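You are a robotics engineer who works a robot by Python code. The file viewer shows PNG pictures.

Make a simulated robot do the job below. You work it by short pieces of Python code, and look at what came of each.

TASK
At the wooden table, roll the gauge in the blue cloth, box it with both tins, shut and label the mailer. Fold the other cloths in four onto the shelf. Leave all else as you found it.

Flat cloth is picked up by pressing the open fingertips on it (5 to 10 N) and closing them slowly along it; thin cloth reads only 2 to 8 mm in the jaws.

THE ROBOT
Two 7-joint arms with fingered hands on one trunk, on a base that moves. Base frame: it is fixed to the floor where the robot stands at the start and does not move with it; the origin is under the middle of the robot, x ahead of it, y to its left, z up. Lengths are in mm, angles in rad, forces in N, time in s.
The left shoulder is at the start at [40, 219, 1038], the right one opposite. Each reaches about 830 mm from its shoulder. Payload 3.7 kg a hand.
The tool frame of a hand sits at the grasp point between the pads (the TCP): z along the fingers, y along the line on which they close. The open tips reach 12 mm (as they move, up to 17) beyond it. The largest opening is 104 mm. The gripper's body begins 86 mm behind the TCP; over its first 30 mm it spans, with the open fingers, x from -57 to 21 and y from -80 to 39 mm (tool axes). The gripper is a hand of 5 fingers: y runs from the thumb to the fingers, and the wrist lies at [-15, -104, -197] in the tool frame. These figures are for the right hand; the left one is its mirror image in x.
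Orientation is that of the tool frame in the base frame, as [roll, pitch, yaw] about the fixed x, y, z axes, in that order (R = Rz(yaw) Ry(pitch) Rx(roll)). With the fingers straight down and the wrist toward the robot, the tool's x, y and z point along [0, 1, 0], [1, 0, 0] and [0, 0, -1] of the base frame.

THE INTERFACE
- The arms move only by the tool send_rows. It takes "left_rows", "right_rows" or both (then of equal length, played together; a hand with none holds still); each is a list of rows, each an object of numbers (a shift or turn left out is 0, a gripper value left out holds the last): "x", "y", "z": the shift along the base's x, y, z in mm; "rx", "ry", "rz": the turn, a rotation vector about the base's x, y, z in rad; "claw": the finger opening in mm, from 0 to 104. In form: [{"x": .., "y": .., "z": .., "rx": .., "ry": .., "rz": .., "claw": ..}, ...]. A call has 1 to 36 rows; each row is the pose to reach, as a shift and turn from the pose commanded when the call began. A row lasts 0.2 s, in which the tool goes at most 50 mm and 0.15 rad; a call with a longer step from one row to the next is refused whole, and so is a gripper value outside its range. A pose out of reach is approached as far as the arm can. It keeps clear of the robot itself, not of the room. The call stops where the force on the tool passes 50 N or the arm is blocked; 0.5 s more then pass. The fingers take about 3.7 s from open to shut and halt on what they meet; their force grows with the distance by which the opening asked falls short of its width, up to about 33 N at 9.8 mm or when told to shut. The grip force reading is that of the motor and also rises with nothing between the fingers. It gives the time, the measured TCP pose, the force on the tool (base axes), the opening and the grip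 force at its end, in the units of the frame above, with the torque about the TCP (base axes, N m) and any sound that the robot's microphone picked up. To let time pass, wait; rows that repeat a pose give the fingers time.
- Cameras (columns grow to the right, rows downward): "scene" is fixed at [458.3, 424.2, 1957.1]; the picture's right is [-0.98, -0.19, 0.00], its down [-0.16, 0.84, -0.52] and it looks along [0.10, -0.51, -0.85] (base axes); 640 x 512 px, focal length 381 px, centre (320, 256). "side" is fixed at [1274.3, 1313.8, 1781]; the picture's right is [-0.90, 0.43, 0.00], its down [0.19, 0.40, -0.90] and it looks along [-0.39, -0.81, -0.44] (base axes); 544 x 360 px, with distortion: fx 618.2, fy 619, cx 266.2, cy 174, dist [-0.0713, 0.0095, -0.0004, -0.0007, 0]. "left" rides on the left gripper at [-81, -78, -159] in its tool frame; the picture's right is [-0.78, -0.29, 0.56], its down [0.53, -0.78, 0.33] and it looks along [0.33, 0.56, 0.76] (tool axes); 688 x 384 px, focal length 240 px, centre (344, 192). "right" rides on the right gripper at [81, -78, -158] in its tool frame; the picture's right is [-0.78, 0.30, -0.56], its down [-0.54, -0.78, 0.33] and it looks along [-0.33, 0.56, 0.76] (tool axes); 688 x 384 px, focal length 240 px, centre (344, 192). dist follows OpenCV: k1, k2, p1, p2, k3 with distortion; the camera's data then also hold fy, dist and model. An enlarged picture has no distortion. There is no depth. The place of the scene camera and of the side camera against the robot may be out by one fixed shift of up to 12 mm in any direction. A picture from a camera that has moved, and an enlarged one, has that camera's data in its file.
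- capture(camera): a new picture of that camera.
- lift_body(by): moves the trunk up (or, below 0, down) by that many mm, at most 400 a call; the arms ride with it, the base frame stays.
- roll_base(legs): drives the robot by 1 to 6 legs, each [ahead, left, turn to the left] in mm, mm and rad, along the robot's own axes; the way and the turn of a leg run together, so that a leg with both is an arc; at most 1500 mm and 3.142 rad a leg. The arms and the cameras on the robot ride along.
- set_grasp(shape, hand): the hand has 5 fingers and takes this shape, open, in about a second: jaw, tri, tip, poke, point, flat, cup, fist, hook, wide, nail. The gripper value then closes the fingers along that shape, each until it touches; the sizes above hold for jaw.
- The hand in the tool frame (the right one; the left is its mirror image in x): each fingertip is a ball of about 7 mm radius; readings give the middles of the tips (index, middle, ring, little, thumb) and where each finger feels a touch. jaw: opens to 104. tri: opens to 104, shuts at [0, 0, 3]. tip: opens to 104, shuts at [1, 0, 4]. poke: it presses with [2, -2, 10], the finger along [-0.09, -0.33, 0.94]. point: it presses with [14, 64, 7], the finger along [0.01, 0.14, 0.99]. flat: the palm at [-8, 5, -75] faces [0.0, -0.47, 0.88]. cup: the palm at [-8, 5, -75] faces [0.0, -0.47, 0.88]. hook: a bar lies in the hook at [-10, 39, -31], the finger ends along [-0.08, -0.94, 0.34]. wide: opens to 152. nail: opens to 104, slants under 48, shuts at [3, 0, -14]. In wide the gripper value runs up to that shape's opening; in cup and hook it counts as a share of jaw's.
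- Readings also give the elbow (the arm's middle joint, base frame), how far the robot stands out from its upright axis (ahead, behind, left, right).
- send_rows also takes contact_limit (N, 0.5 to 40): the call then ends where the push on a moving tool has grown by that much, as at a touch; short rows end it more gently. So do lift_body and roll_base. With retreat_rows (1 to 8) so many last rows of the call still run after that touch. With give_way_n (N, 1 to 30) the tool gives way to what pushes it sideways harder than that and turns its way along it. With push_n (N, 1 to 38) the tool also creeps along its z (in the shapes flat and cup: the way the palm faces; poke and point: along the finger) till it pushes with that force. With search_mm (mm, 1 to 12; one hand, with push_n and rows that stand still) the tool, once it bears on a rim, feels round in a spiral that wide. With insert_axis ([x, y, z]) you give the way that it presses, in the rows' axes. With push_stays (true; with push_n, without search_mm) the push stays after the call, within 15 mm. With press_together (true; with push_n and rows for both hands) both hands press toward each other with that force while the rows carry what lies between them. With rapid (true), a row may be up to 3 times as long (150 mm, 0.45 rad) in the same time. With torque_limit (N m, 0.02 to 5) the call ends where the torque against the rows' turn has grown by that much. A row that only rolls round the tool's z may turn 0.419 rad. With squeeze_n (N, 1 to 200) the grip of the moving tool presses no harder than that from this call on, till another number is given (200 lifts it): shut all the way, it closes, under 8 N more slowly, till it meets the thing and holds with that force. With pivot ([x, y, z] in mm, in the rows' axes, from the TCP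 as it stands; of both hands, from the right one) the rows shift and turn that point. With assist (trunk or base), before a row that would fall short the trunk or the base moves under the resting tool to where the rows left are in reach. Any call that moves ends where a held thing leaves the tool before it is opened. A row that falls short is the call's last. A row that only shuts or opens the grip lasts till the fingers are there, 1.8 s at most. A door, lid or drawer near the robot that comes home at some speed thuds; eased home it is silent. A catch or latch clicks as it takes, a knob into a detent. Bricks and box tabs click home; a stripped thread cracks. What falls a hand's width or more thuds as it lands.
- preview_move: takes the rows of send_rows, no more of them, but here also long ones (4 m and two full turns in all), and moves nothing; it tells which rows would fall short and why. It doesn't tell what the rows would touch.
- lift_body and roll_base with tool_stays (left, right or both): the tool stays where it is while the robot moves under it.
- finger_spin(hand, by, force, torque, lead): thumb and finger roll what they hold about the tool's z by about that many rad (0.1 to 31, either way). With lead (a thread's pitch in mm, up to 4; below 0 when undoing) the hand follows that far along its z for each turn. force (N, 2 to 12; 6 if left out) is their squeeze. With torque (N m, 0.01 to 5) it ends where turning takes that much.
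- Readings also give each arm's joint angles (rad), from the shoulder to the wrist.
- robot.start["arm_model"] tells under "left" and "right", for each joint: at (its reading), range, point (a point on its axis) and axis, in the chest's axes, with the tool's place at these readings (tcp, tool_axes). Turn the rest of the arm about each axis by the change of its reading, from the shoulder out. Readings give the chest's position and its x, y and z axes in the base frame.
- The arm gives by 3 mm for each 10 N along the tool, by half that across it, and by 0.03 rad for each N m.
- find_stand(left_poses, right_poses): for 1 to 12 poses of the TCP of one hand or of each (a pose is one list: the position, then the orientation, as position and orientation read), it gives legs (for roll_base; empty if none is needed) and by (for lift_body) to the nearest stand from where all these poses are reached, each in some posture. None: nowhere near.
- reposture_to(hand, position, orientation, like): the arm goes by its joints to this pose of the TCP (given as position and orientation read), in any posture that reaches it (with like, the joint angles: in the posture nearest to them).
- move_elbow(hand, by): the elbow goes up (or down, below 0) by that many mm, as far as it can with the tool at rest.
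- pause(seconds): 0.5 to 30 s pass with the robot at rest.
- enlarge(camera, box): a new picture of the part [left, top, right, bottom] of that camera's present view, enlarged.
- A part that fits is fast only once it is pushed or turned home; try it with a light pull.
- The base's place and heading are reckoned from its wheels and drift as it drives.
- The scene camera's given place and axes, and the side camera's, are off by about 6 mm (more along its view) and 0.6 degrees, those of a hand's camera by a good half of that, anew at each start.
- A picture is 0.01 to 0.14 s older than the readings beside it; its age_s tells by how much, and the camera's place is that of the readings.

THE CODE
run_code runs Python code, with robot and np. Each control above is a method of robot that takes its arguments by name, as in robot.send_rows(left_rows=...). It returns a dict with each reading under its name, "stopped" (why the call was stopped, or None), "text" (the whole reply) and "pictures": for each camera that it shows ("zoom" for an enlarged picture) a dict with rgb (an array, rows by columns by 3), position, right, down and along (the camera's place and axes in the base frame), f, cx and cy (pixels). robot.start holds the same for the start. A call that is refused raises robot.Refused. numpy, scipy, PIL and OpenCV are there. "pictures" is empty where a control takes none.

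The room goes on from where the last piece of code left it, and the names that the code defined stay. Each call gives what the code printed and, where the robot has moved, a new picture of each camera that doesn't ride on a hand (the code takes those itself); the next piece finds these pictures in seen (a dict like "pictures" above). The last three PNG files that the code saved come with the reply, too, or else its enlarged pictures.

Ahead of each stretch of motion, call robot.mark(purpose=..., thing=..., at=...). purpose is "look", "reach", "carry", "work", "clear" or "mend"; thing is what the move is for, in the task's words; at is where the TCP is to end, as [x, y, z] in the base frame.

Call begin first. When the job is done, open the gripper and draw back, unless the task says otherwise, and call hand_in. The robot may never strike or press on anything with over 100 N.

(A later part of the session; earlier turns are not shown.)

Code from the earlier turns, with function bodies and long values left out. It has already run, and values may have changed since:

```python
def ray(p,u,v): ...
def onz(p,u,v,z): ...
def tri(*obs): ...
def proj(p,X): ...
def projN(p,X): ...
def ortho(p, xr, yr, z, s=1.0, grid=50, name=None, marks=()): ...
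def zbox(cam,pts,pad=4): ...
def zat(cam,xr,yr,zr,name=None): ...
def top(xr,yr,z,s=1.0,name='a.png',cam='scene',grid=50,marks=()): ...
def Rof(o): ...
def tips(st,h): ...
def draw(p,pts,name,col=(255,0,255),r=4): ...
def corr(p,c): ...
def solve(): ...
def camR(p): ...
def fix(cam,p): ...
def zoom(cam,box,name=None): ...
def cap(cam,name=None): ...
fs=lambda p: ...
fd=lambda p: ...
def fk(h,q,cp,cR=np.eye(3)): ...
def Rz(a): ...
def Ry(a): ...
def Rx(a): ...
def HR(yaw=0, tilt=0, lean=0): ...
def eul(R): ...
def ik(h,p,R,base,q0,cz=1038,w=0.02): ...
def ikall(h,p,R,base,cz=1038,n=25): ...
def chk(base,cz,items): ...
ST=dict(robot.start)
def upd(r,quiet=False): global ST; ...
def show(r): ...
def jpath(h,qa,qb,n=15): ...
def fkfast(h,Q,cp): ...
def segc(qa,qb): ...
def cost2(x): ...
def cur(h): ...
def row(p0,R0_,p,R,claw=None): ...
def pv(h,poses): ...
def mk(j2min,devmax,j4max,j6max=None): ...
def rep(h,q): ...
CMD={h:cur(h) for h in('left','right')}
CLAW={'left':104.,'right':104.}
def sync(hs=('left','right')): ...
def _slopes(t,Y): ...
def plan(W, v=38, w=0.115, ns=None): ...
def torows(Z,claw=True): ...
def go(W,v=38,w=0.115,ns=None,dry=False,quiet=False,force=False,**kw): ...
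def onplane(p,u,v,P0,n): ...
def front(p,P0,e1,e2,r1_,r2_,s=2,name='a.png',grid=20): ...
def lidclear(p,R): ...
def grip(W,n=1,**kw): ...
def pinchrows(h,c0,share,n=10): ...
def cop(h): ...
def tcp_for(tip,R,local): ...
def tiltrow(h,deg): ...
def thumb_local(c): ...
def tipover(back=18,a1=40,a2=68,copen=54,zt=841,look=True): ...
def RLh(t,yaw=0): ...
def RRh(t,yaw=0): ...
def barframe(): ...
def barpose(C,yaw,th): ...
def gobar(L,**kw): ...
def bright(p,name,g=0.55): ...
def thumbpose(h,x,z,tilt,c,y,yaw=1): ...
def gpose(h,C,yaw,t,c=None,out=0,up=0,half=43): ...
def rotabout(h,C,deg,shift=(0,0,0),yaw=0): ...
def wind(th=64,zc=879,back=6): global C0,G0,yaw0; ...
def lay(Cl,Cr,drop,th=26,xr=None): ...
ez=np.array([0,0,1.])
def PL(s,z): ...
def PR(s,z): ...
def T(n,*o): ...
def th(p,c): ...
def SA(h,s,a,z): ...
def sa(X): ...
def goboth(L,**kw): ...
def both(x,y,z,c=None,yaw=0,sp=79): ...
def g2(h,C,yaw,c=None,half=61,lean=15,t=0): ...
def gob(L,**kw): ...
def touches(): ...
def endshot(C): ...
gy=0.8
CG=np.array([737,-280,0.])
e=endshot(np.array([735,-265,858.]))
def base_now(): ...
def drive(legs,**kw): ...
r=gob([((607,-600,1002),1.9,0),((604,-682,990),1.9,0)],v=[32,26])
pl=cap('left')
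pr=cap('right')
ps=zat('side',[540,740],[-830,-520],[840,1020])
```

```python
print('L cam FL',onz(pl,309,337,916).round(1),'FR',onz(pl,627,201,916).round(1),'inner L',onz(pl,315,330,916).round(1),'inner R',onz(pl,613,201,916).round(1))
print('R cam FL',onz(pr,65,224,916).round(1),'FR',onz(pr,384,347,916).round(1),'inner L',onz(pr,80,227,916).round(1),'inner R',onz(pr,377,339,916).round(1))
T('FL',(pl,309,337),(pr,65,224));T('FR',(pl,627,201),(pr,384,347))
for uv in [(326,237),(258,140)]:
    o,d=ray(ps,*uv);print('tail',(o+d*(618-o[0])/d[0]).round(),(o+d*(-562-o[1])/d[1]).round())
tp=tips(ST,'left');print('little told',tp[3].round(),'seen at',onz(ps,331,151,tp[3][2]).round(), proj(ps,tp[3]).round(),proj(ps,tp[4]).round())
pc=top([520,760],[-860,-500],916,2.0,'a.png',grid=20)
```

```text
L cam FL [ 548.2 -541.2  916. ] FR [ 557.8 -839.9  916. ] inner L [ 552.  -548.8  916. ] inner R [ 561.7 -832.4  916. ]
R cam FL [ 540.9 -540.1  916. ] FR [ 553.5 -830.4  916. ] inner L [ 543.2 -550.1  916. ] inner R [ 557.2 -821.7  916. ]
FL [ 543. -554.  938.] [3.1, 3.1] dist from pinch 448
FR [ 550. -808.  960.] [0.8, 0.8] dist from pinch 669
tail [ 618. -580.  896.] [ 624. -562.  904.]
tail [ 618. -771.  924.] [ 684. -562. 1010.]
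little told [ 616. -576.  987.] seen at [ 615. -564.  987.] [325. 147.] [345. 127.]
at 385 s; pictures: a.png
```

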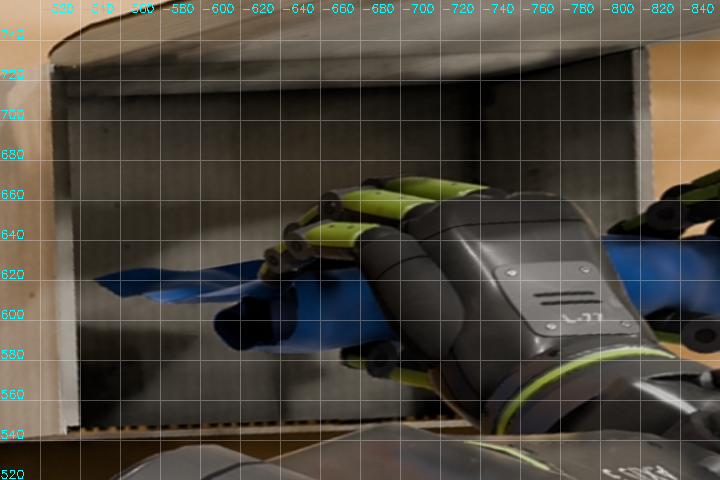

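```python
r=gob([((594,-685,940),1.9,0)],v=18)
r=gob([((640,-685,886),1.9,0),((655,-685,871),1.9,0),((661,-685,864),1.9,0)],v=5,contact_limit=5);touches()
pl=cap('left');bright(pl,'a.png',0.6)
pr=cap('right');bright(pr,'b.png',0.6)
ps=zat('side',[540,740],[-830,-520],[840,1020]);bright(ps,'c.png',0.6)
```

```text
t 390.3 stopped: None base [138.0, -510.7, -0.006] chest [141.7, -510.7, 1106.2]
  left [591.8, -623.1, 935.9] [-3.14, 0.252, 1.592] F [-1.7, -0.7, -2.0] w 21.3 33.0 q [ 2.05  0.06 -1.98  1.82  1.2  -1.04  2.06] elb [467.9, -291.9, 1245.0]
  right [596.5, -748.7, 935.6] [-3.125, -0.264, 1.596] F [1.6, 0.3, -1.9] w 17.4 33.4 q [ 1.68  1.26 -1.63  2.14  1.26 -1.01  1.03] elb [289.9, -1025.2, 1119.0]
  | left_touch: [[-0.8, 16.4, 5.3], -, -, -, [1.2, -14.0, 3.0]]
  | right_touch: [[7.6, 17.5, 4.4], [-10.6, 18.0, 6.3], -, -, [2.2, -13.1, 3.1]]
  | left joints allow a turn about the tool's z of: [3.142, -1.92]
  | right joints allow a turn about the tool's z of: [2.269, -3.491]
t 394.7 stopped: stopped in row 19 (right hand): the force on the tool changed by as much as was asked; the commanded pose now lies on the row's line, as far along as the tool got base [138.0, -510.7, -0.006] chest [142.0, -510.7, 1106.6]
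  left [643.4, -623.1, 875.6] [-3.14, 0.25, 1.592] F [-2.3, 1.0, -2.2] w 21.0 32.4 q [ 1.85  0.04 -2.03  1.63  1.07 -0.98  1.97] elb [489.1, -296.0, 1185.0]
  right [649.3, -749.9, 876.0] [-3.125, -0.264, 1.595] F [3.8, -0.6, -2.6] w 17.1 33.1 q [ 1.58  1.13 -1.72  1.92  1.17 -0.84  1.01] elb [328.0, -1008.0, 1105.9]
  | left_touch: [[-1.2, 16.0, 5.6], -, -, -, [1.3, -13.2, 2.8]]
  | right_touch: [[10.7, 15.7, 4.4], [-10.0, 17.9, 6.3], -, -, [2.0, -14.1, 3.7]]
  | left joints allow a turn about the tool's z of: [1.047, -1.571]
  | right joints allow a turn about the tool's z of: [2.793, -3.316]
  | stopped in row 19 (right hand): the force on the tool changed by as much as was asked; the commanded pose now lies on the row's line, as far along as the tool got
left [[659.4, -625.3, 870.4], [630.2, -622.8, 872.6]]
right [[664.6, -738.0, 874.3], [667.3, -757.4, 867.0], [635.1, -747.4, 873.2]]
at 395 s; pictures: scene, side, a.png, b.png, c.png
```

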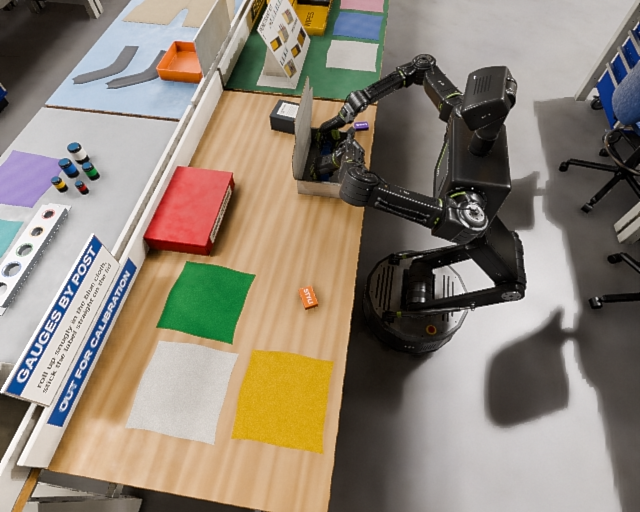

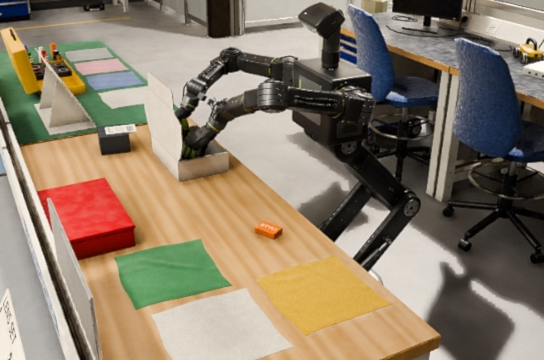

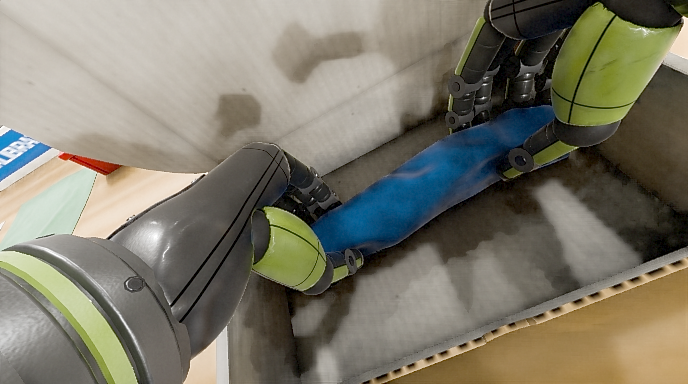

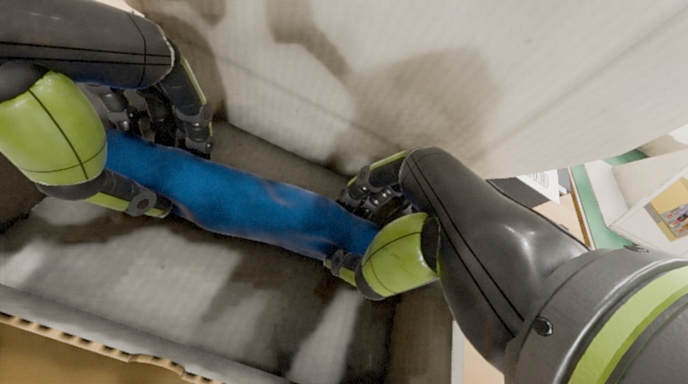

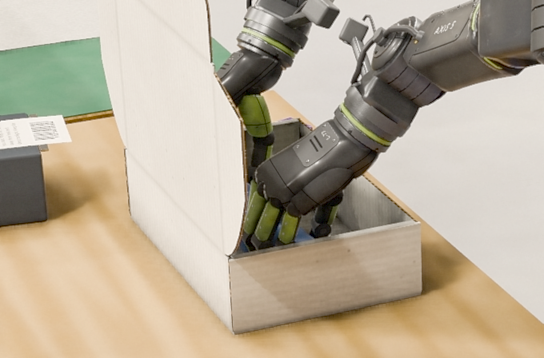

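```python
pc=zat('scene',[560,740],[-830,-540],[840,900]);bright(pc,'a.png',0.4)
pl2=zoom('left',[270,90,600,300]);bright(pl2,'b.png',0.4)
ps=zat('side',[590,700],[-620,-540],[850,920]);bright(ps,'c.png',0.45)
```

```text
at 399 s; pictures: a.png, b.png, c.png
```

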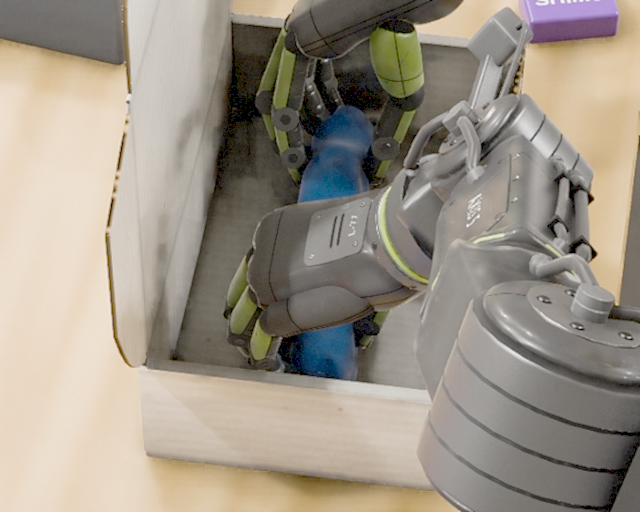

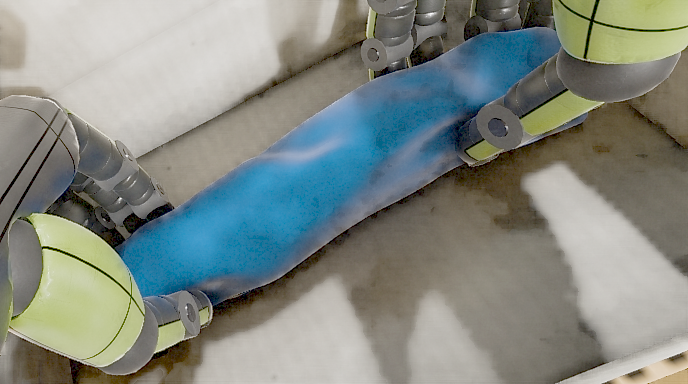

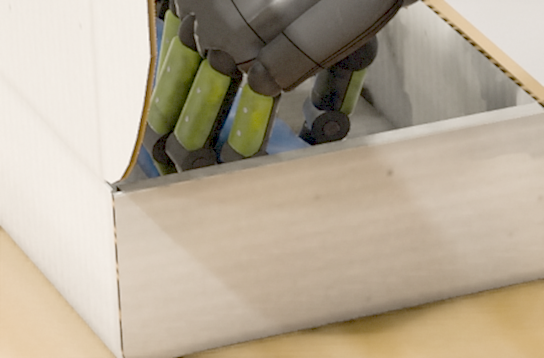

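```python
def shift(d,hs=('left','right'),c=None,**kw): return go({h:[(CMD[h][0]+np.array(x,float),CMD[h][1],c) for x in d] for h in hs},**kw)
r=shift([(8,0,-8),(13,0,-13.5)],v=4,ns=[2,3]);touches()
pl=cap('left');bright(pl,'a.png',0.5)
pr=cap('right');bright(pr,'b.png',0.5)
```

```text
t 403.9 stopped: None base [138.0, -510.7, -0.006] chest [140.7, -510.2, 1106.8]
  left [655.9, -623.1, 865.0] [-3.142, 0.25, 1.592] F [-3.8, 2.1, 2.4] w 21.0 33.6 q [ 1.81  0.04 -2.04  1.57  1.06 -0.96  1.94] elb [492.0, -299.2, 1173.8]
  right [661.9, -749.7, 864.8] [-3.127, -0.262, 1.591] F [1.4, -2.2, 2.8] w 17.1 33.4 q [ 1.55  1.09 -1.72  1.87  1.16 -0.81  1.  ] elb [337.8, -1002.0, 1100.9]
  | left_touch: [[-1.1, 16.6, 4.9], -, -, -, [1.8, -13.6, 3.1]]
  | right_touch: [[11.6, 15.7, 4.4], [-9.9, 18.6, 5.6], -, -, [1.9, -14.0, 2.4]]
  | left joints allow a turn about the tool's z of: [1.047, -1.396]
  | right joints allow a turn about the tool's z of: [2.618, -3.142]
left [[672.5, -625.0, 860.5], [642.3, -622.4, 861.5]]
right [[677.3, -737.0, 863.3], [680.6, -757.4, 856.6], [647.8, -747.6, 863.2]]
at 404 s; pictures: scene, side, a.png, b.png
```

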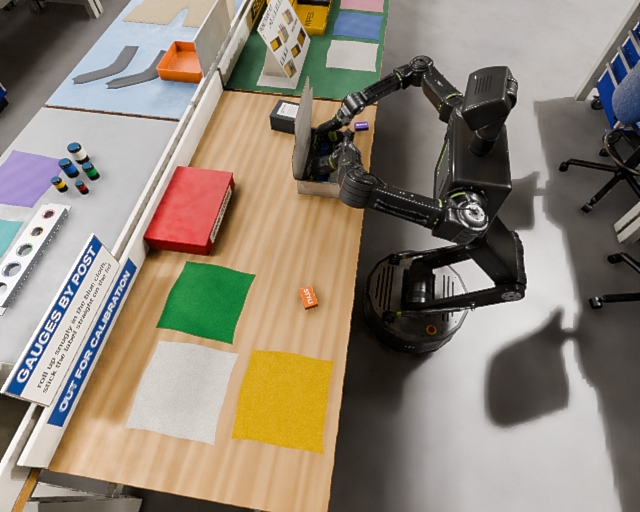

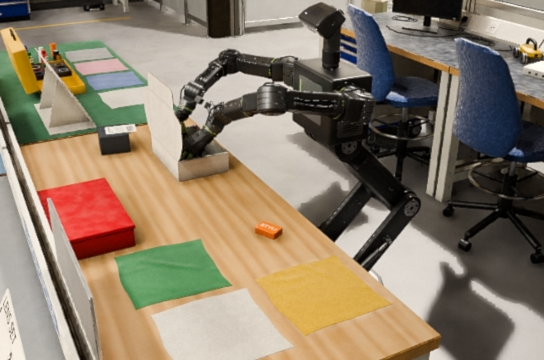

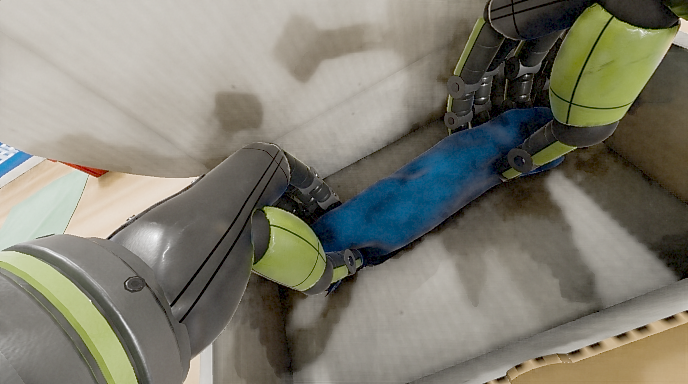

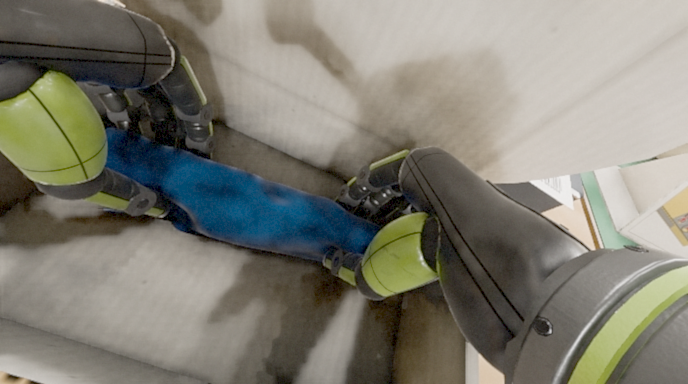

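```python
sync(['left','right'])
(pL,RL_),(pR,RR_)=CMD['left'],CMD['right']
robot.mark(purpose='clear',thing='gauge',at=[650,-623,950])
r=go({'left':[(pL+[0,0,0.5],RL_,44),(pL+[-4,0,85],RL_,48)],'right':[(pR+[0,0,0.5],RR_,44),(pR+[-4,0,85],RR_,48)]},ns=[3,1],v=22)
WL=[((610,-560,985),HR(-10,0,10),60),((590,-300,975),HR(-40,0,3),80),((598,-101,905),HR(-59,0,0),84)]
WR=[((620,-755,985),HR(6,0,-10),55),((585,-765,985),HR(14,4,-3),66),((575,-768,985),HR(19,6,0),74)]
robot.mark(purpose='reach',thing='STYLI tin',at=[598,-101,905])
r=go({'left':WL,'right':WR},v=[34,44,36])
r=upd(robot.set_grasp(shape='tri',hand='left'));print(ST['left_fingertips'])
pl=cap('left');bright(pl,'a.png',0.8)
pc=zat('scene',[540,740],[-830,-530],[840,900]);bright(pc,'b.png',0.5)
pr=cap('right');bright(pr,'c.png',0.6)
```

```text
t 409.1 stopped: None base [138.0, -510.7, -0.006] chest [141.9, -510.6, 1106.3]
  left [653.1, -623.3, 947.5] [-3.138, 0.251, 1.598] F [0.2, 0.0, -0.3] w 47.9 0.1 q [ 1.96  0.08 -1.93  1.6   1.25 -1.03  1.82] elb [478.0, -286.8, 1220.0]
  right [658.0, -749.0, 947.0] [-3.131, -0.266, 1.596] F [0.0, -0.2, -0.1] w 47.3 0.0 q [ 1.69  1.12 -1.63  1.9   1.34 -0.99  0.92] elb [331.1, -1006.1, 1124.9]
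  | left joints allow a turn about the tool's z of: [0.873, -1.396]
  | right joints allow a turn about the tool's z of: [2.793, -2.443]
t 413.2 stopped: None base [138.0, -510.7, -0.006] chest [140.8, -508.2, 1106.2]
  left [599.6, -101.2, 902.6] [-3.142, 0.005, 0.538] F [0.0, -0.1, -0.2] w 81.8 0.1 q [ 1.87  1.36 -1.95  1.5   2.19 -1.12 -1.05] elb [267.0, 15.9, 1124.0]
  right [574.0, -766.4, 981.7] [-3.035, -0.005, 1.909] F [-0.2, 0.2, 0.2] w 72.2 0.0 q [ 1.86  1.21 -1.61  2.09  1.49 -1.25  0.56] elb [300.1, -1019.0, 1142.2]
  | left joints allow a turn about the tool's z of: [2.094, -3.665]
  | right joints allow a turn about the tool's z of: [2.793, -3.142]
t 414.1 stopped: None base [138.0, -510.7, -0.006] chest [140.8, -508.1, 1106.2]
  left [599.5, -101.2, 902.5] [-3.142, 0.007, 0.537] F [0.1, -0.1, -0.2] w 103.0 0.0 q [ 1.87  1.36 -1.95  1.5   2.19 -1.12 -1.05] elb [267.0, 15.9, 1124.0]
  right [574.0, -766.3, 981.8] [-3.035, -0.005, 1.909] F [-0.1, 0.3, 0.2] w 72.2 0.1 q [ 1.86  1.21 -1.61  2.09  1.49 -1.25  0.56] elb [300.1, -1019.0, 1142.2]
[[-8.5, 57.1, 3.1], [9.0, 59.2, 4.2], [26.1, -7.5, -50.4], [36.3, -8.6, -58.0], [-0.7, -59.3, 1.3]]
at 414 s; pictures: scene, side, a.png, b.png, c.png
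```

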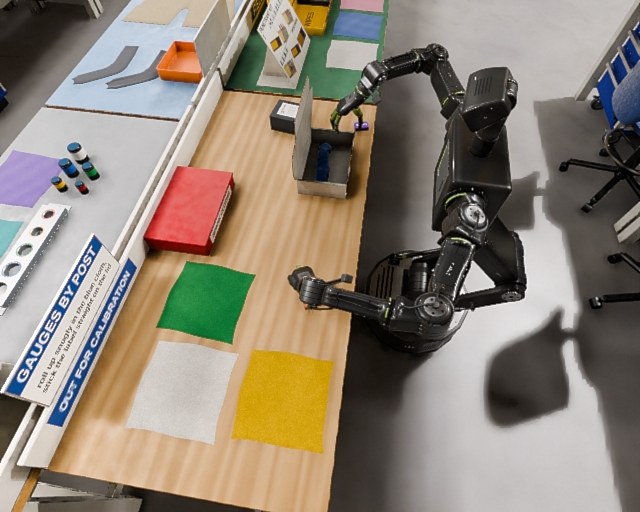

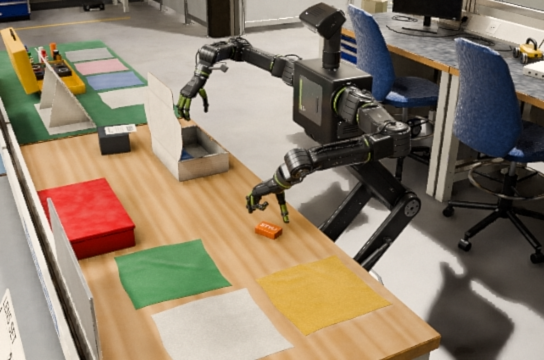

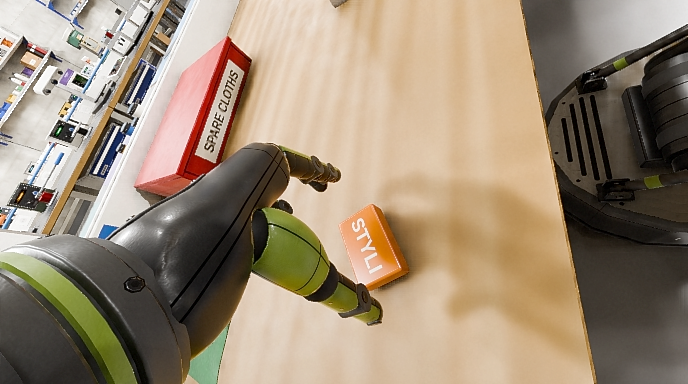

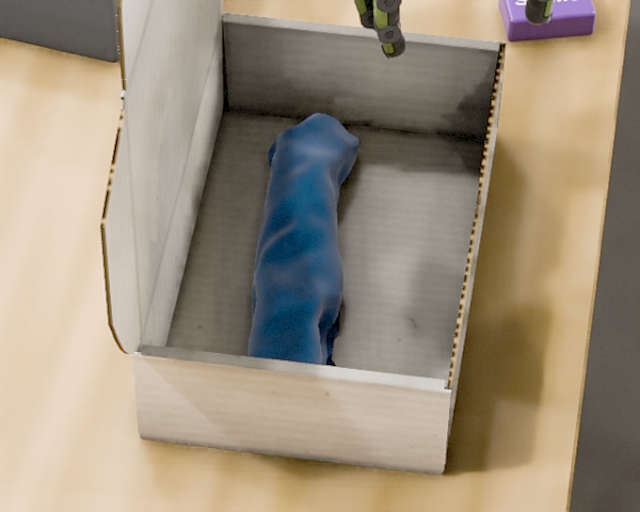

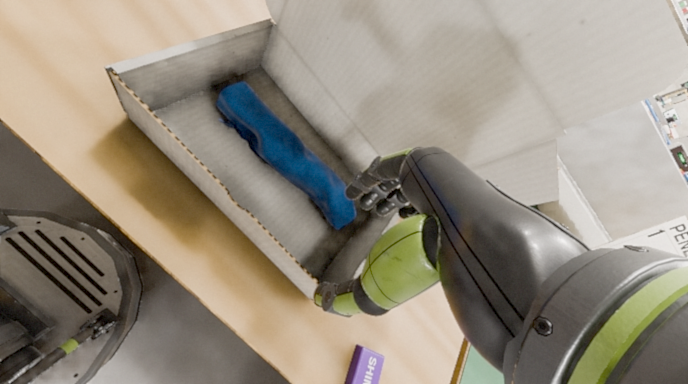

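```python
CLAW['left']=104
pl=zoom('left',[300,180,450,320]);ortho(pl,[540,660],[-170,-30],861,5.0,20,'a.png');
pr=zoom('right',[190,60,380,250]);bright(pr,'b.png',0.45)
```

```text
at 414 s; pictures: a.png, b.png
```

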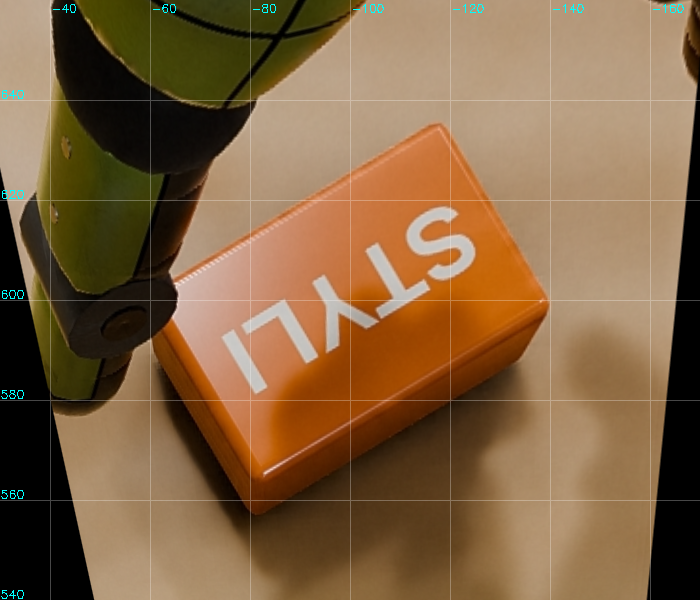

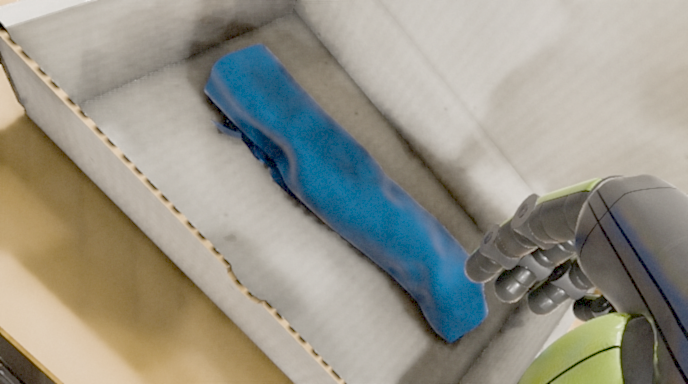

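```python
Rs=HR(-58.5,0,0)
robot.mark(purpose='reach',thing='STYLI tin',at=[599,-100,855])
r=go({'left':[((598.5,-100,875),Rs,86),((598.5,-100,857),Rs,82)]},v=[16,10],ns=[2,2])
r=go({'left':[((598.5,-100,857),Rs,0)]},ns=[1],squeeze_n=15);touches()
print(ST['left_gripper_width'],ST['left_gripper_force'])
assert 60<ST['left_gripper_width']<72
robot.mark(purpose='carry',thing='STYLI tin',at=[598,-632,858])
r=go({'left':[((598,-104,895),Rs,None),((595,-200,965),HR(-72,0,0),None),((595,-320,975),HR(-88,0,0),None)]},v=[14,34,36])
r=drive([[0,-175,0]])
r=upd(robot.set_grasp(shape='tri',hand='right'));CLAW['right']=104
pr=cap('right');bright(pr,'a.png',0.8)
pl=cap('left');bright(pl,'b.png',0.7)
```

```text
t 415.4 stopped: None base [138.0, -510.7, -0.006] chest [140.9, -508.1, 1106.6]
  left [599.9, -99.8, 854.2] [3.141, 0.007, 0.547] F [0.0, -0.1, -0.1] w 86.0 0.0 q [ 1.81  1.34 -2.04  1.48  2.24 -0.99 -1.14] elb [272.7, 14.0, 1119.1]
  right [574.5, -766.6, 981.8] [-3.035, -0.005, 1.909] F [-0.1, 0.2, 0.2] w 72.2 0.0 q [ 1.86  1.21 -1.61  2.08  1.49 -1.25  0.56] elb [299.9, -1019.0, 1143.1]
  | left joints allow a turn about the tool's z of: [2.094, -3.665]
t 417.1 stopped: None base [138.0, -510.7, -0.006] chest [140.9, -508.1, 1106.6]
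  left [599.8, -99.7, 854.2] [-3.141, 0.007, 0.548] F [0.0, -0.1, -0.1] w 64.7 15.2 q [ 1.81  1.34 -2.04  1.48  2.24 -0.99 -1.14] elb [272.9, 15.1, 1119.0]
  right [574.5, -766.5, 981.8] [-3.035, -0.005, 1.909] F [-0.1, 0.3, 0.2] w 72.2 0.0 q [ 1.86  1.21 -1.61  2.08  1.49 -1.25  0.56] elb [299.9, -1019.0, 1143.1]
  | left_mean force: [-0.01, -0.07, -0.12]
  | left_touch: [[-8.7, 34.4, 4.3], [9.8, 34.1, 4.4], -, -, [-0.7, -35.6, 3.0]]
  | right_mean force: [-0.08, 0.22, 0.19]
  | left joints allow a turn about the tool's z of: [2.094, -3.665]
left [[610.3, -133.6, 849.9], [625.9, -123.7, 849.7], [580.6, -69.7, 851.2]]
right None
64.7 15.2
t 420.5 stopped: None base [138.0, -510.7, -0.006] chest [141.1, -508.9, 1107.2]
  left [596.1, -320.0, 972.5] [-3.138, 0.009, 0.035] F [-0.3, -0.1, -0.7] w 64.4 15.5 q [ 1.94  0.96 -1.88  1.68  2.3  -1.14 -0.96] elb [370.0, -43.1, 1174.0]
  right [574.3, -767.4, 981.7] [-3.035, -0.005, 1.909] F [-0.2, 0.5, 0.0] w 72.2 0.2 q [ 1.85  1.22 -1.61  2.09  1.49 -1.25  0.56] elb [299.0, -1018.9, 1142.9]
  | left_touch: [[-8.6, 33.3, 3.6], [9.5, 33.8, 3.9], -, -, [-0.8, -36.5, 2.3]]
  | left joints allow a turn about the tool's z of: [2.269, -3.84]
t 422.7 stopped: None base [137.4, -686.4, -0.013] chest [139.4, -688.4, 1107.2]
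  left [595.3, -501.8, 972.5] [-3.138, 0.009, 0.03] F [0.1, -0.1, -1.0] w 64.4 14.6 q [ 1.94  0.96 -1.88  1.68  2.3  -1.14 -0.96] elb [369.9, -223.1, 1174.1]
  right [571.3, -949.4, 981.6] [-3.035, -0.007, 1.903] F [-0.2, 0.2, 0.0] w 72.2 0.1 q [ 1.85  1.22 -1.61  2.09  1.49 -1.25  0.56] elb [295.1, -1200.1, 1142.8]
  | left_touch: [[-9.9, 34.3, 3.5], [9.4, 34.8, 3.8], -, -, [-0.7, -36.8, 2.1]]
t 423.6 stopped: None base [137.4, -686.3, -0.013] chest [139.5, -688.1, 1107.2]
  left [595.0, -501.1, 972.4] [-3.138, 0.009, 0.03] F [-0.1, 0.1, -0.8] w 64.4 15.6 q [ 1.94  0.96 -1.88  1.68  2.3  -1.14 -0.96] elb [369.9, -223.1, 1174.1]
  right [571.4, -948.8, 981.8] [-3.035, -0.005, 1.904] F [-0.3, 0.2, 0.1] w 98.0 0.1 q [ 1.85  1.22 -1.61  2.09  1.49 -1.25  0.56] elb [295.0, -1199.0, 1143.2]
  | left_touch: [[-9.0, 33.5, 3.8], [8.8, 33.8, 4.5], -, -, [-1.0, -36.1, 2.8]]
at 424 s; pictures: scene, side, a.png, b.png
```

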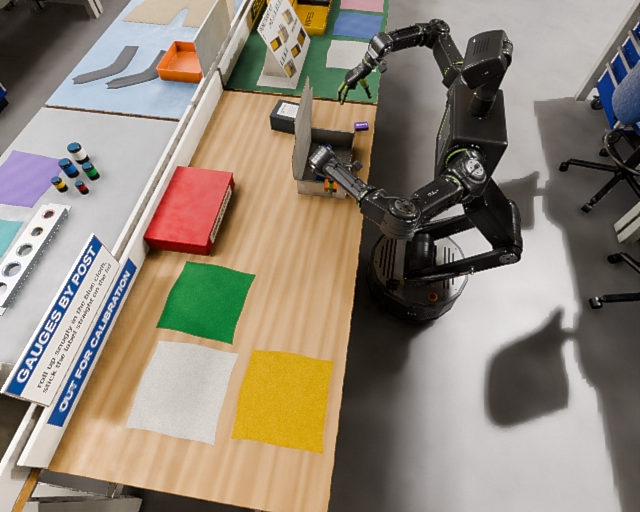

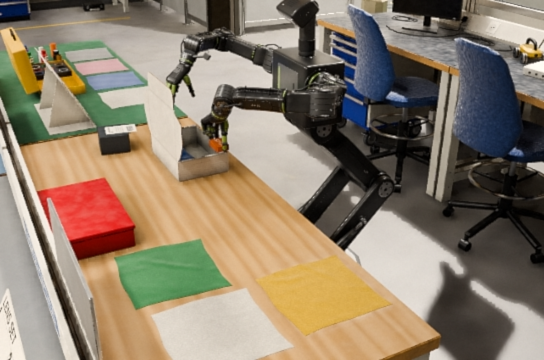

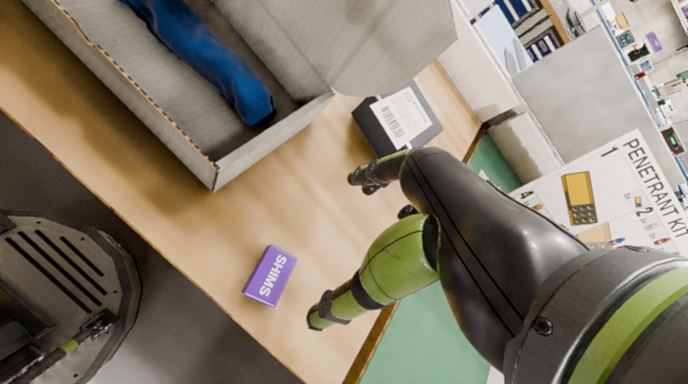

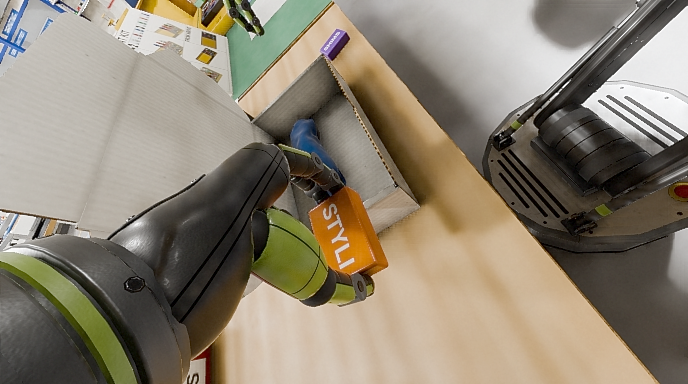

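```python
pr2=zoom('right',[210,220,330,330]);ortho(pr2,[480,600],[-1020,-880],861,5.0,20,'a.png');
pl2=zoom('left',[230,40,440,240]);ortho(pl2,[510,760],[-880,-500],916,2.2,20,'b.png');
pr3=zoom('right',[40,0,400,210]);ortho(pr3,[510,760],[-880,-600],916,2.6,20,'c.png');
```

```text
at 424 s; pictures: a.png, b.png, c.png
```

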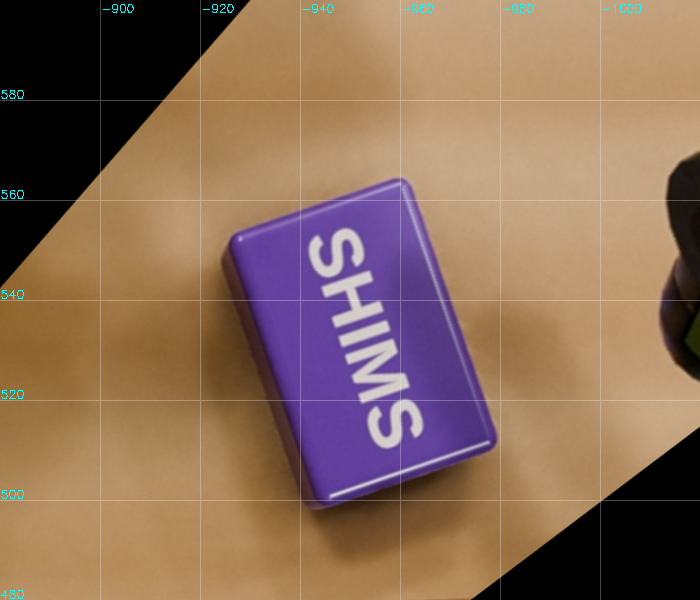

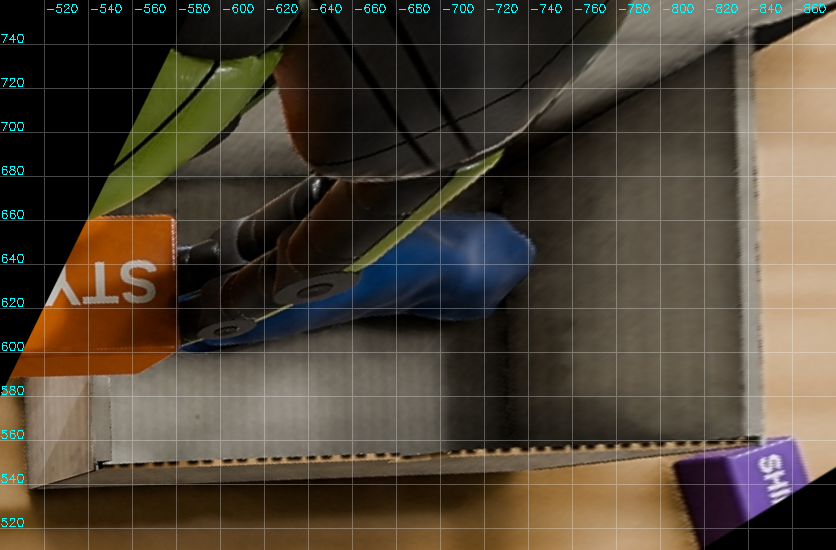

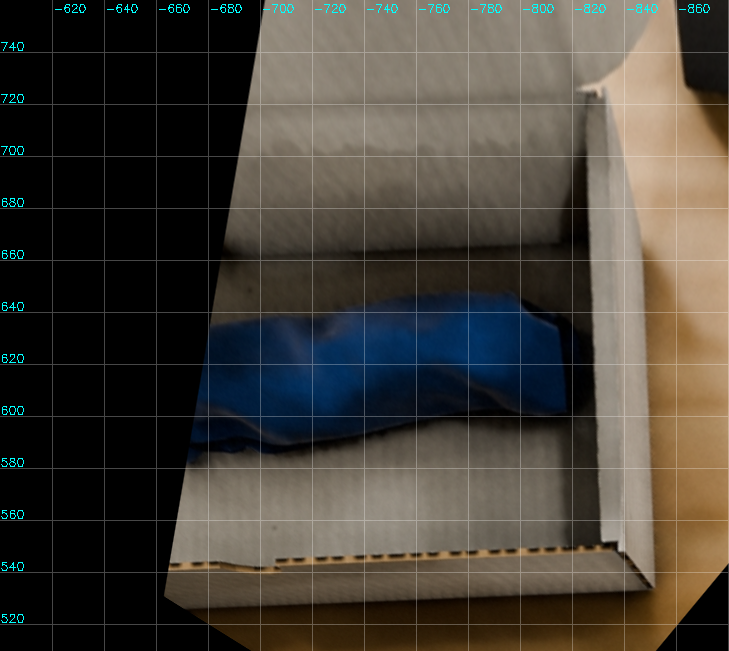

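```python
Rl=HR(-88,0,0);Rr=HR(19,0,0)
WL=[((597,-615,965),Rl,None),((598,-640,925),Rl,None),((598,-640,872),Rl,None)]
WR=[((548,-951,950),HR(19,3,0),90),((537,-953,920),Rr,82),((536,-953,895),Rr,80)]
robot.mark(purpose='carry',thing='STYLI tin',at=[598,-640,858])
r=go({'left':WL,'right':WR},v=[30,20,14])
r=go({'left':[((598,-640,858),Rl,None)]},v=4,contact_limit=3)
pr2=zoom('right',[220,180,420,340]);ortho(pr2,[480,600],[-1020,-880],861,5.0,20,'a.png');
pl=cap('left');bright(pl,'b.png',0.6)
```

```text
t 427.0 stopped: None base [137.4, -686.3, -0.013] chest [139.5, -688.9, 1107.3]
  left [597.3, -643.4, 869.0] [-3.14, 0.01, 0.037] F [0.1, 0.1, -0.7] w 64.4 15.0 q [ 1.76  0.61 -1.96  1.69  2.14 -0.74 -0.74] elb [449.9, -306.1, 1151.0]
  right [535.0, -955.0, 891.5] [-3.138, -0.005, 1.908] F [-0.1, 0.5, 0.1] w 83.4 0.0 q [ 1.64  1.41 -1.71  2.31  1.14 -0.98  0.69] elb [242.1, -1217.8, 1110.0]
  | left_touch: [[-9.0, 34.0, 3.9], [8.9, 33.9, 4.3], -, -, [-0.3, -36.5, 3.7]]
  | left joints allow a turn about the tool's z of: [2.443, -0.349]
  | right joints allow a turn about the tool's z of: [2.094, -3.665]
t 428.6 stopped: stopped in row 4 (left hand): the force on the tool changed by as much as was asked; the commanded pose now lies on the row's line, as far along as the tool got base [137.4, -686.3, -0.013] chest [139.3, -688.9, 1107.3]
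  left [597.1, -643.5, 857.3] [-3.14, 0.008, 0.037] F [0.3, 0.0, 0.4] w 64.4 15.8 q [ 1.74  0.61 -1.97  1.68  2.13 -0.73 -0.74] elb [450.9, -307.0, 1143.8]
  right [534.9, -955.0, 891.9] [-3.138, -0.004, 1.908] F [0.0, 0.4, 0.3] w 83.4 0.0 q [ 1.64  1.41 -1.71  2.31  1.14 -0.98  0.69] elb [242.1, -1217.8, 1110.0]
  | left_touch: [[-8.5, 33.3, 4.2], [8.6, 33.2, 3.9], -, -, [-1.2, -37.4, 3.4]]
  | left joints allow a turn about the tool's z of: [2.443, -0.349]
  | stopped in row 4 (left hand): the force on the tool changed by as much as was asked; the commanded pose now lies on the row's line, as far along as the tool got
at 429 s; pictures: scene, side, a.png, b.png
```

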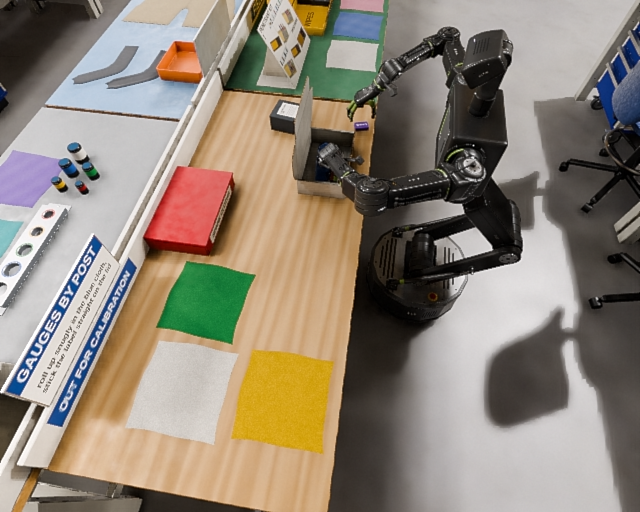

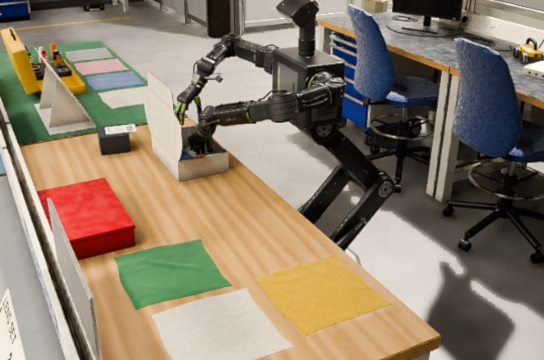

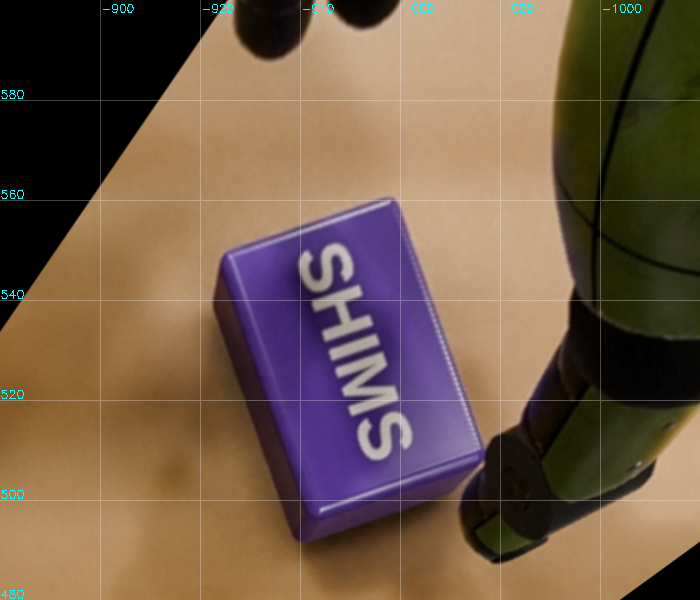

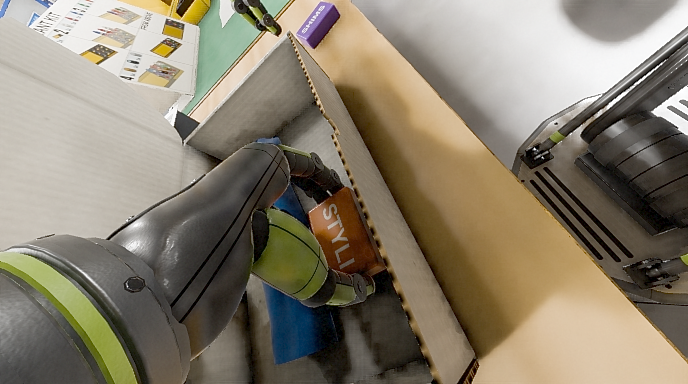

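```python
pL,RL_=CMD['left']
robot.mark(purpose='reach',thing='SHIMS tin',at=[531,-951,855])
r=go({'left':[(pL+[0,0,0.5],RL_,80),(pL+[0,0,45],RL_,80),(pL+[0,0,100],RL_,76)],
      'right':[((532,-950,878),Rr,78),((532,-950,858.5),Rr,74),((532,-950,858.5),Rr,0)]},ns=[3,3,5],v=20,squeeze_n=15);touches()
print(ST['right_gripper_width'],ST['right_gripper_force'])
if ST['right_gripper_force']<12: r=grip({'right':0},n=2)
assert 50<ST['right_gripper_width']<64
WL=[((610,-560,1005),HR(-60,0,15),60),((640,-470,1025),HR(-25,0,35),50),((660,-420,1035),HR(0,0,55),44)]
WR=[((534,-948,905),Rr,None),((570,-890,965),HR(55,0,0),None),((600,-775,962),HR(92,0,0),None)]
robot.mark(purpose='carry',thing='SHIMS tin',at=[598,-756,858])
r=go({'left':WL,'right':WR},v=[18,30,32],w=0.125)
pr=cap('right');bright(pr,'a.png',0.6)
pl=cap('left');bright(pl,'b.png',0.8)
```

```text
t 431.3 stopped: None base [137.4, -686.3, -0.013] chest [139.4, -688.9, 1107.7]
  left [597.7, -643.5, 957.8] [3.141, 0.01, 0.037] F [0.0, -0.1, -0.4] w 75.9 0.0 q [ 1.89  0.63 -1.86  1.68  2.21 -0.91 -0.68] elb [438.0, -300.9, 1187.1]
  right [530.8, -952.1, 855.5] [-3.138, -0.005, 1.909] F [-0.4, 0.0, 0.0] w 53.2 15.3 q [ 1.54  1.4  -1.76  2.31  0.99 -0.9   0.76] elb [244.9, -1217.0, 1102.8]
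  | right_touch: [[9.3, 30.6, 4.3], [-8.8, 28.2, 4.0], -, -, [0.4, -30.1, 3.3]]
  | left joints allow a turn about the tool's z of: [2.443, -3.84]
  | right joints allow a turn about the tool's z of: [2.094, -3.665]
left None
right [[556.6, -933.2, 851.1], [560.3, -951.0, 851.4], [502.3, -961.7, 852.3]]
53.2 15.3
t 436.1 stopped: None base [137.4, -686.3, -0.013] chest [139.8, -687.1, 1107.2]
  left [659.9, -419.5, 1035.3] [-3.141, 0.962, 1.566] F [0.1, -0.4, -0.2] w 44.0 0.0 q [ 2.07  1.32 -2.07  1.69  2.45 -0.64  0.28] elb [272.9, -167.1, 1144.9]
  right [599.3, -777.2, 959.2] [-3.138, -0.005, -3.107] F [-0.4, 0.2, -0.8] w 52.6 14.8 q [ 1.64  0.71 -1.52  1.64  2.06 -1.18 -0.74] elb [425.9, -1101.9, 1128.0]
  | right_touch: [[9.3, 30.6, 4.8], [-9.1, 28.9, 4.5], -, -, [-1.3, -30.5, 3.6]]
  | left joints allow a turn about the tool's z of: [1.92, -2.443]
  | right joints allow a turn about the tool's z of: [3.84, -2.269]
at 436 s; pictures: scene, side, a.png, b.png
```

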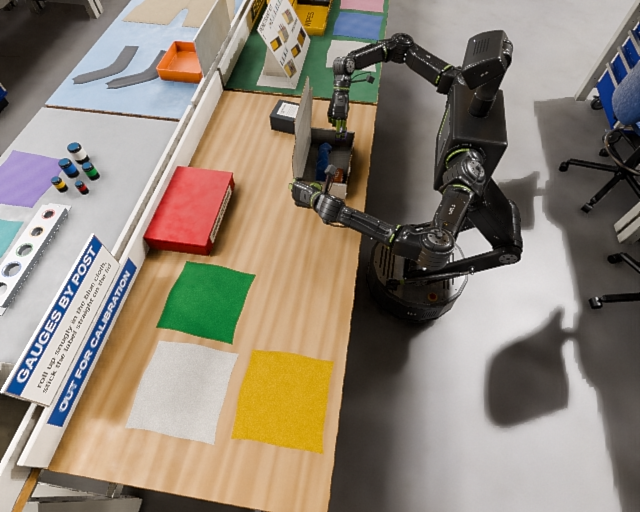

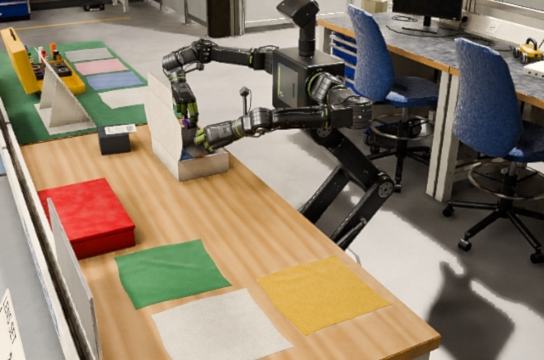

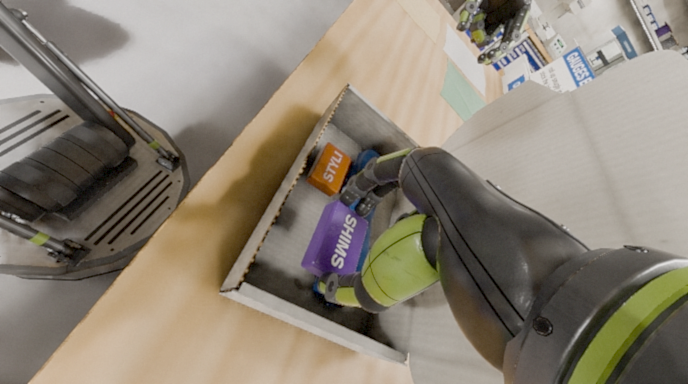

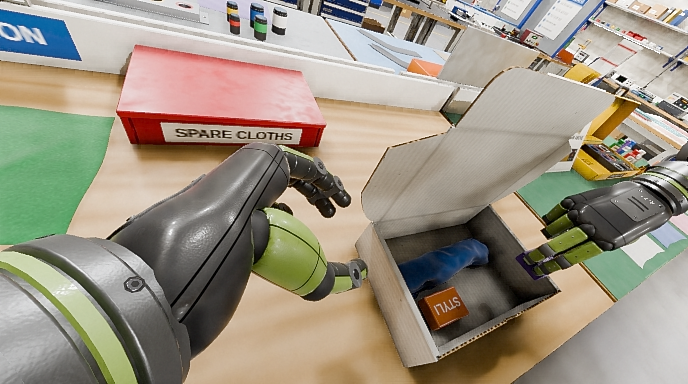

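```python
FRr=onz(pr,221,292,916);FLr=onz(pr,348,85,916);print(FRr.round(1),FLr.round(1),'BR',onz(pr,408,364,916).round(1),'STYLI near end',onz(pr,308,180,864).round(),onz(pr,335,196,864).round())
Rr=HR(92,0,0)
xs=FRr[0]-3+43;print(xs)
assert 585<xs<604
r=go({'right':[((xs,-758,925),Rr,None),((xs,-756,874),Rr,None)]},v=[18,14])
r=go({'right':[((xs,-756,858),Rr,None)]},v=4,contact_limit=3)
pr=cap('right');bright(pr,'a.png',0.6)
ortho(pl,[500,780],[-880,-500],916,2.0,20,'b.png');
```

```text
[ 544.  -844.9  916. ] [ 541.2 -563.   916. ] BR [ 730.3 -832.9  916. ] STYLI near end [ 568. -692.  864.] [ 609. -688.  864.]
583.9511221677741
Traceback (most recent call last):
  File "code177", line 4, in <module>
    assert 585<xs<604
           ^^^^^^^^^^
AssertionError
at 436 s; pictures: none, as the robot has not moved
```

```python
xs=588;Rr=HR(91,0,0)
robot.mark(purpose='carry',thing='SHIMS tin',at=[587,-760,858])
r=go({'right':[((xs,-760,925),Rr,None),((xs,-759,874),Rr,None)]},v=[18,14])
r=go({'right':[((xs,-759,858),Rr,None)]},v=4,contact_limit=3)
pr=cap('right');bright(pr,'a.png',0.6)
pl=cap('left');ortho(pl,[500,780],[-880,-500],916,2.0,20,'b.png');
```

```text
t 437.9 stopped: None base [137.4, -686.3, -0.013] chest [139.8, -686.8, 1106.8]
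  left [660.3, -419.5, 1034.9] [-3.141, 0.962, 1.566] F [0.3, -0.4, -0.1] w 44.0 0.0 q [ 2.06  1.32 -2.07  1.69  2.45 -0.64  0.28] elb [273.1, -166.9, 1143.8]
  right [587.3, -761.2, 870.8] [-3.14, -0.002, -3.12] F [-0.1, 0.2, -0.7] w 52.4 14.9 q [ 1.5   0.7  -1.6   1.7   1.92 -0.99 -0.74] elb [426.9, -1100.3, 1090.1]
  | right_touch: [[8.7, 30.1, 4.1], [-8.3, 29.8, 4.3], -, -, [0.6, -29.7, 4.1]]
  | right joints allow a turn about the tool's z of: [3.316, -2.443]
t 439.3 stopped: stopped in row 4 (right hand): the force on the tool changed by as much as was asked; the commanded pose now lies on the row's line, as far along as the tool got base [137.4, -686.3, -0.013] chest [139.5, -686.7, 1106.8]
  left [660.2, -419.5, 1034.8] [-3.141, 0.962, 1.566] F [0.3, -0.5, -0.1] w 44.0 0.1 q [ 2.06  1.32 -2.07  1.69  2.45 -0.64  0.28] elb [273.1, -166.9, 1143.8]
  right [586.9, -760.8, 862.8] [3.142, 0.002, -3.119] F [-1.1, 0.5, 1.6] w 52.4 15.1 q [ 1.48  0.7  -1.6   1.7   1.91 -0.98 -0.74] elb [426.8, -1099.9, 1084.1]
  | right_touch: [[8.1, 30.4, 3.3], [-9.0, 29.0, 4.3], -, -, [0.6, -30.0, 3.8]]
  | right joints allow a turn about the tool's z of: [3.316, -2.443]
  | stopped in row 4 (right hand): the force on the tool changed by as much as was asked; the commanded pose now lies on the row's line, as far along as the tool got
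at 439 s; pictures: scene, side, a.png, b.png
```

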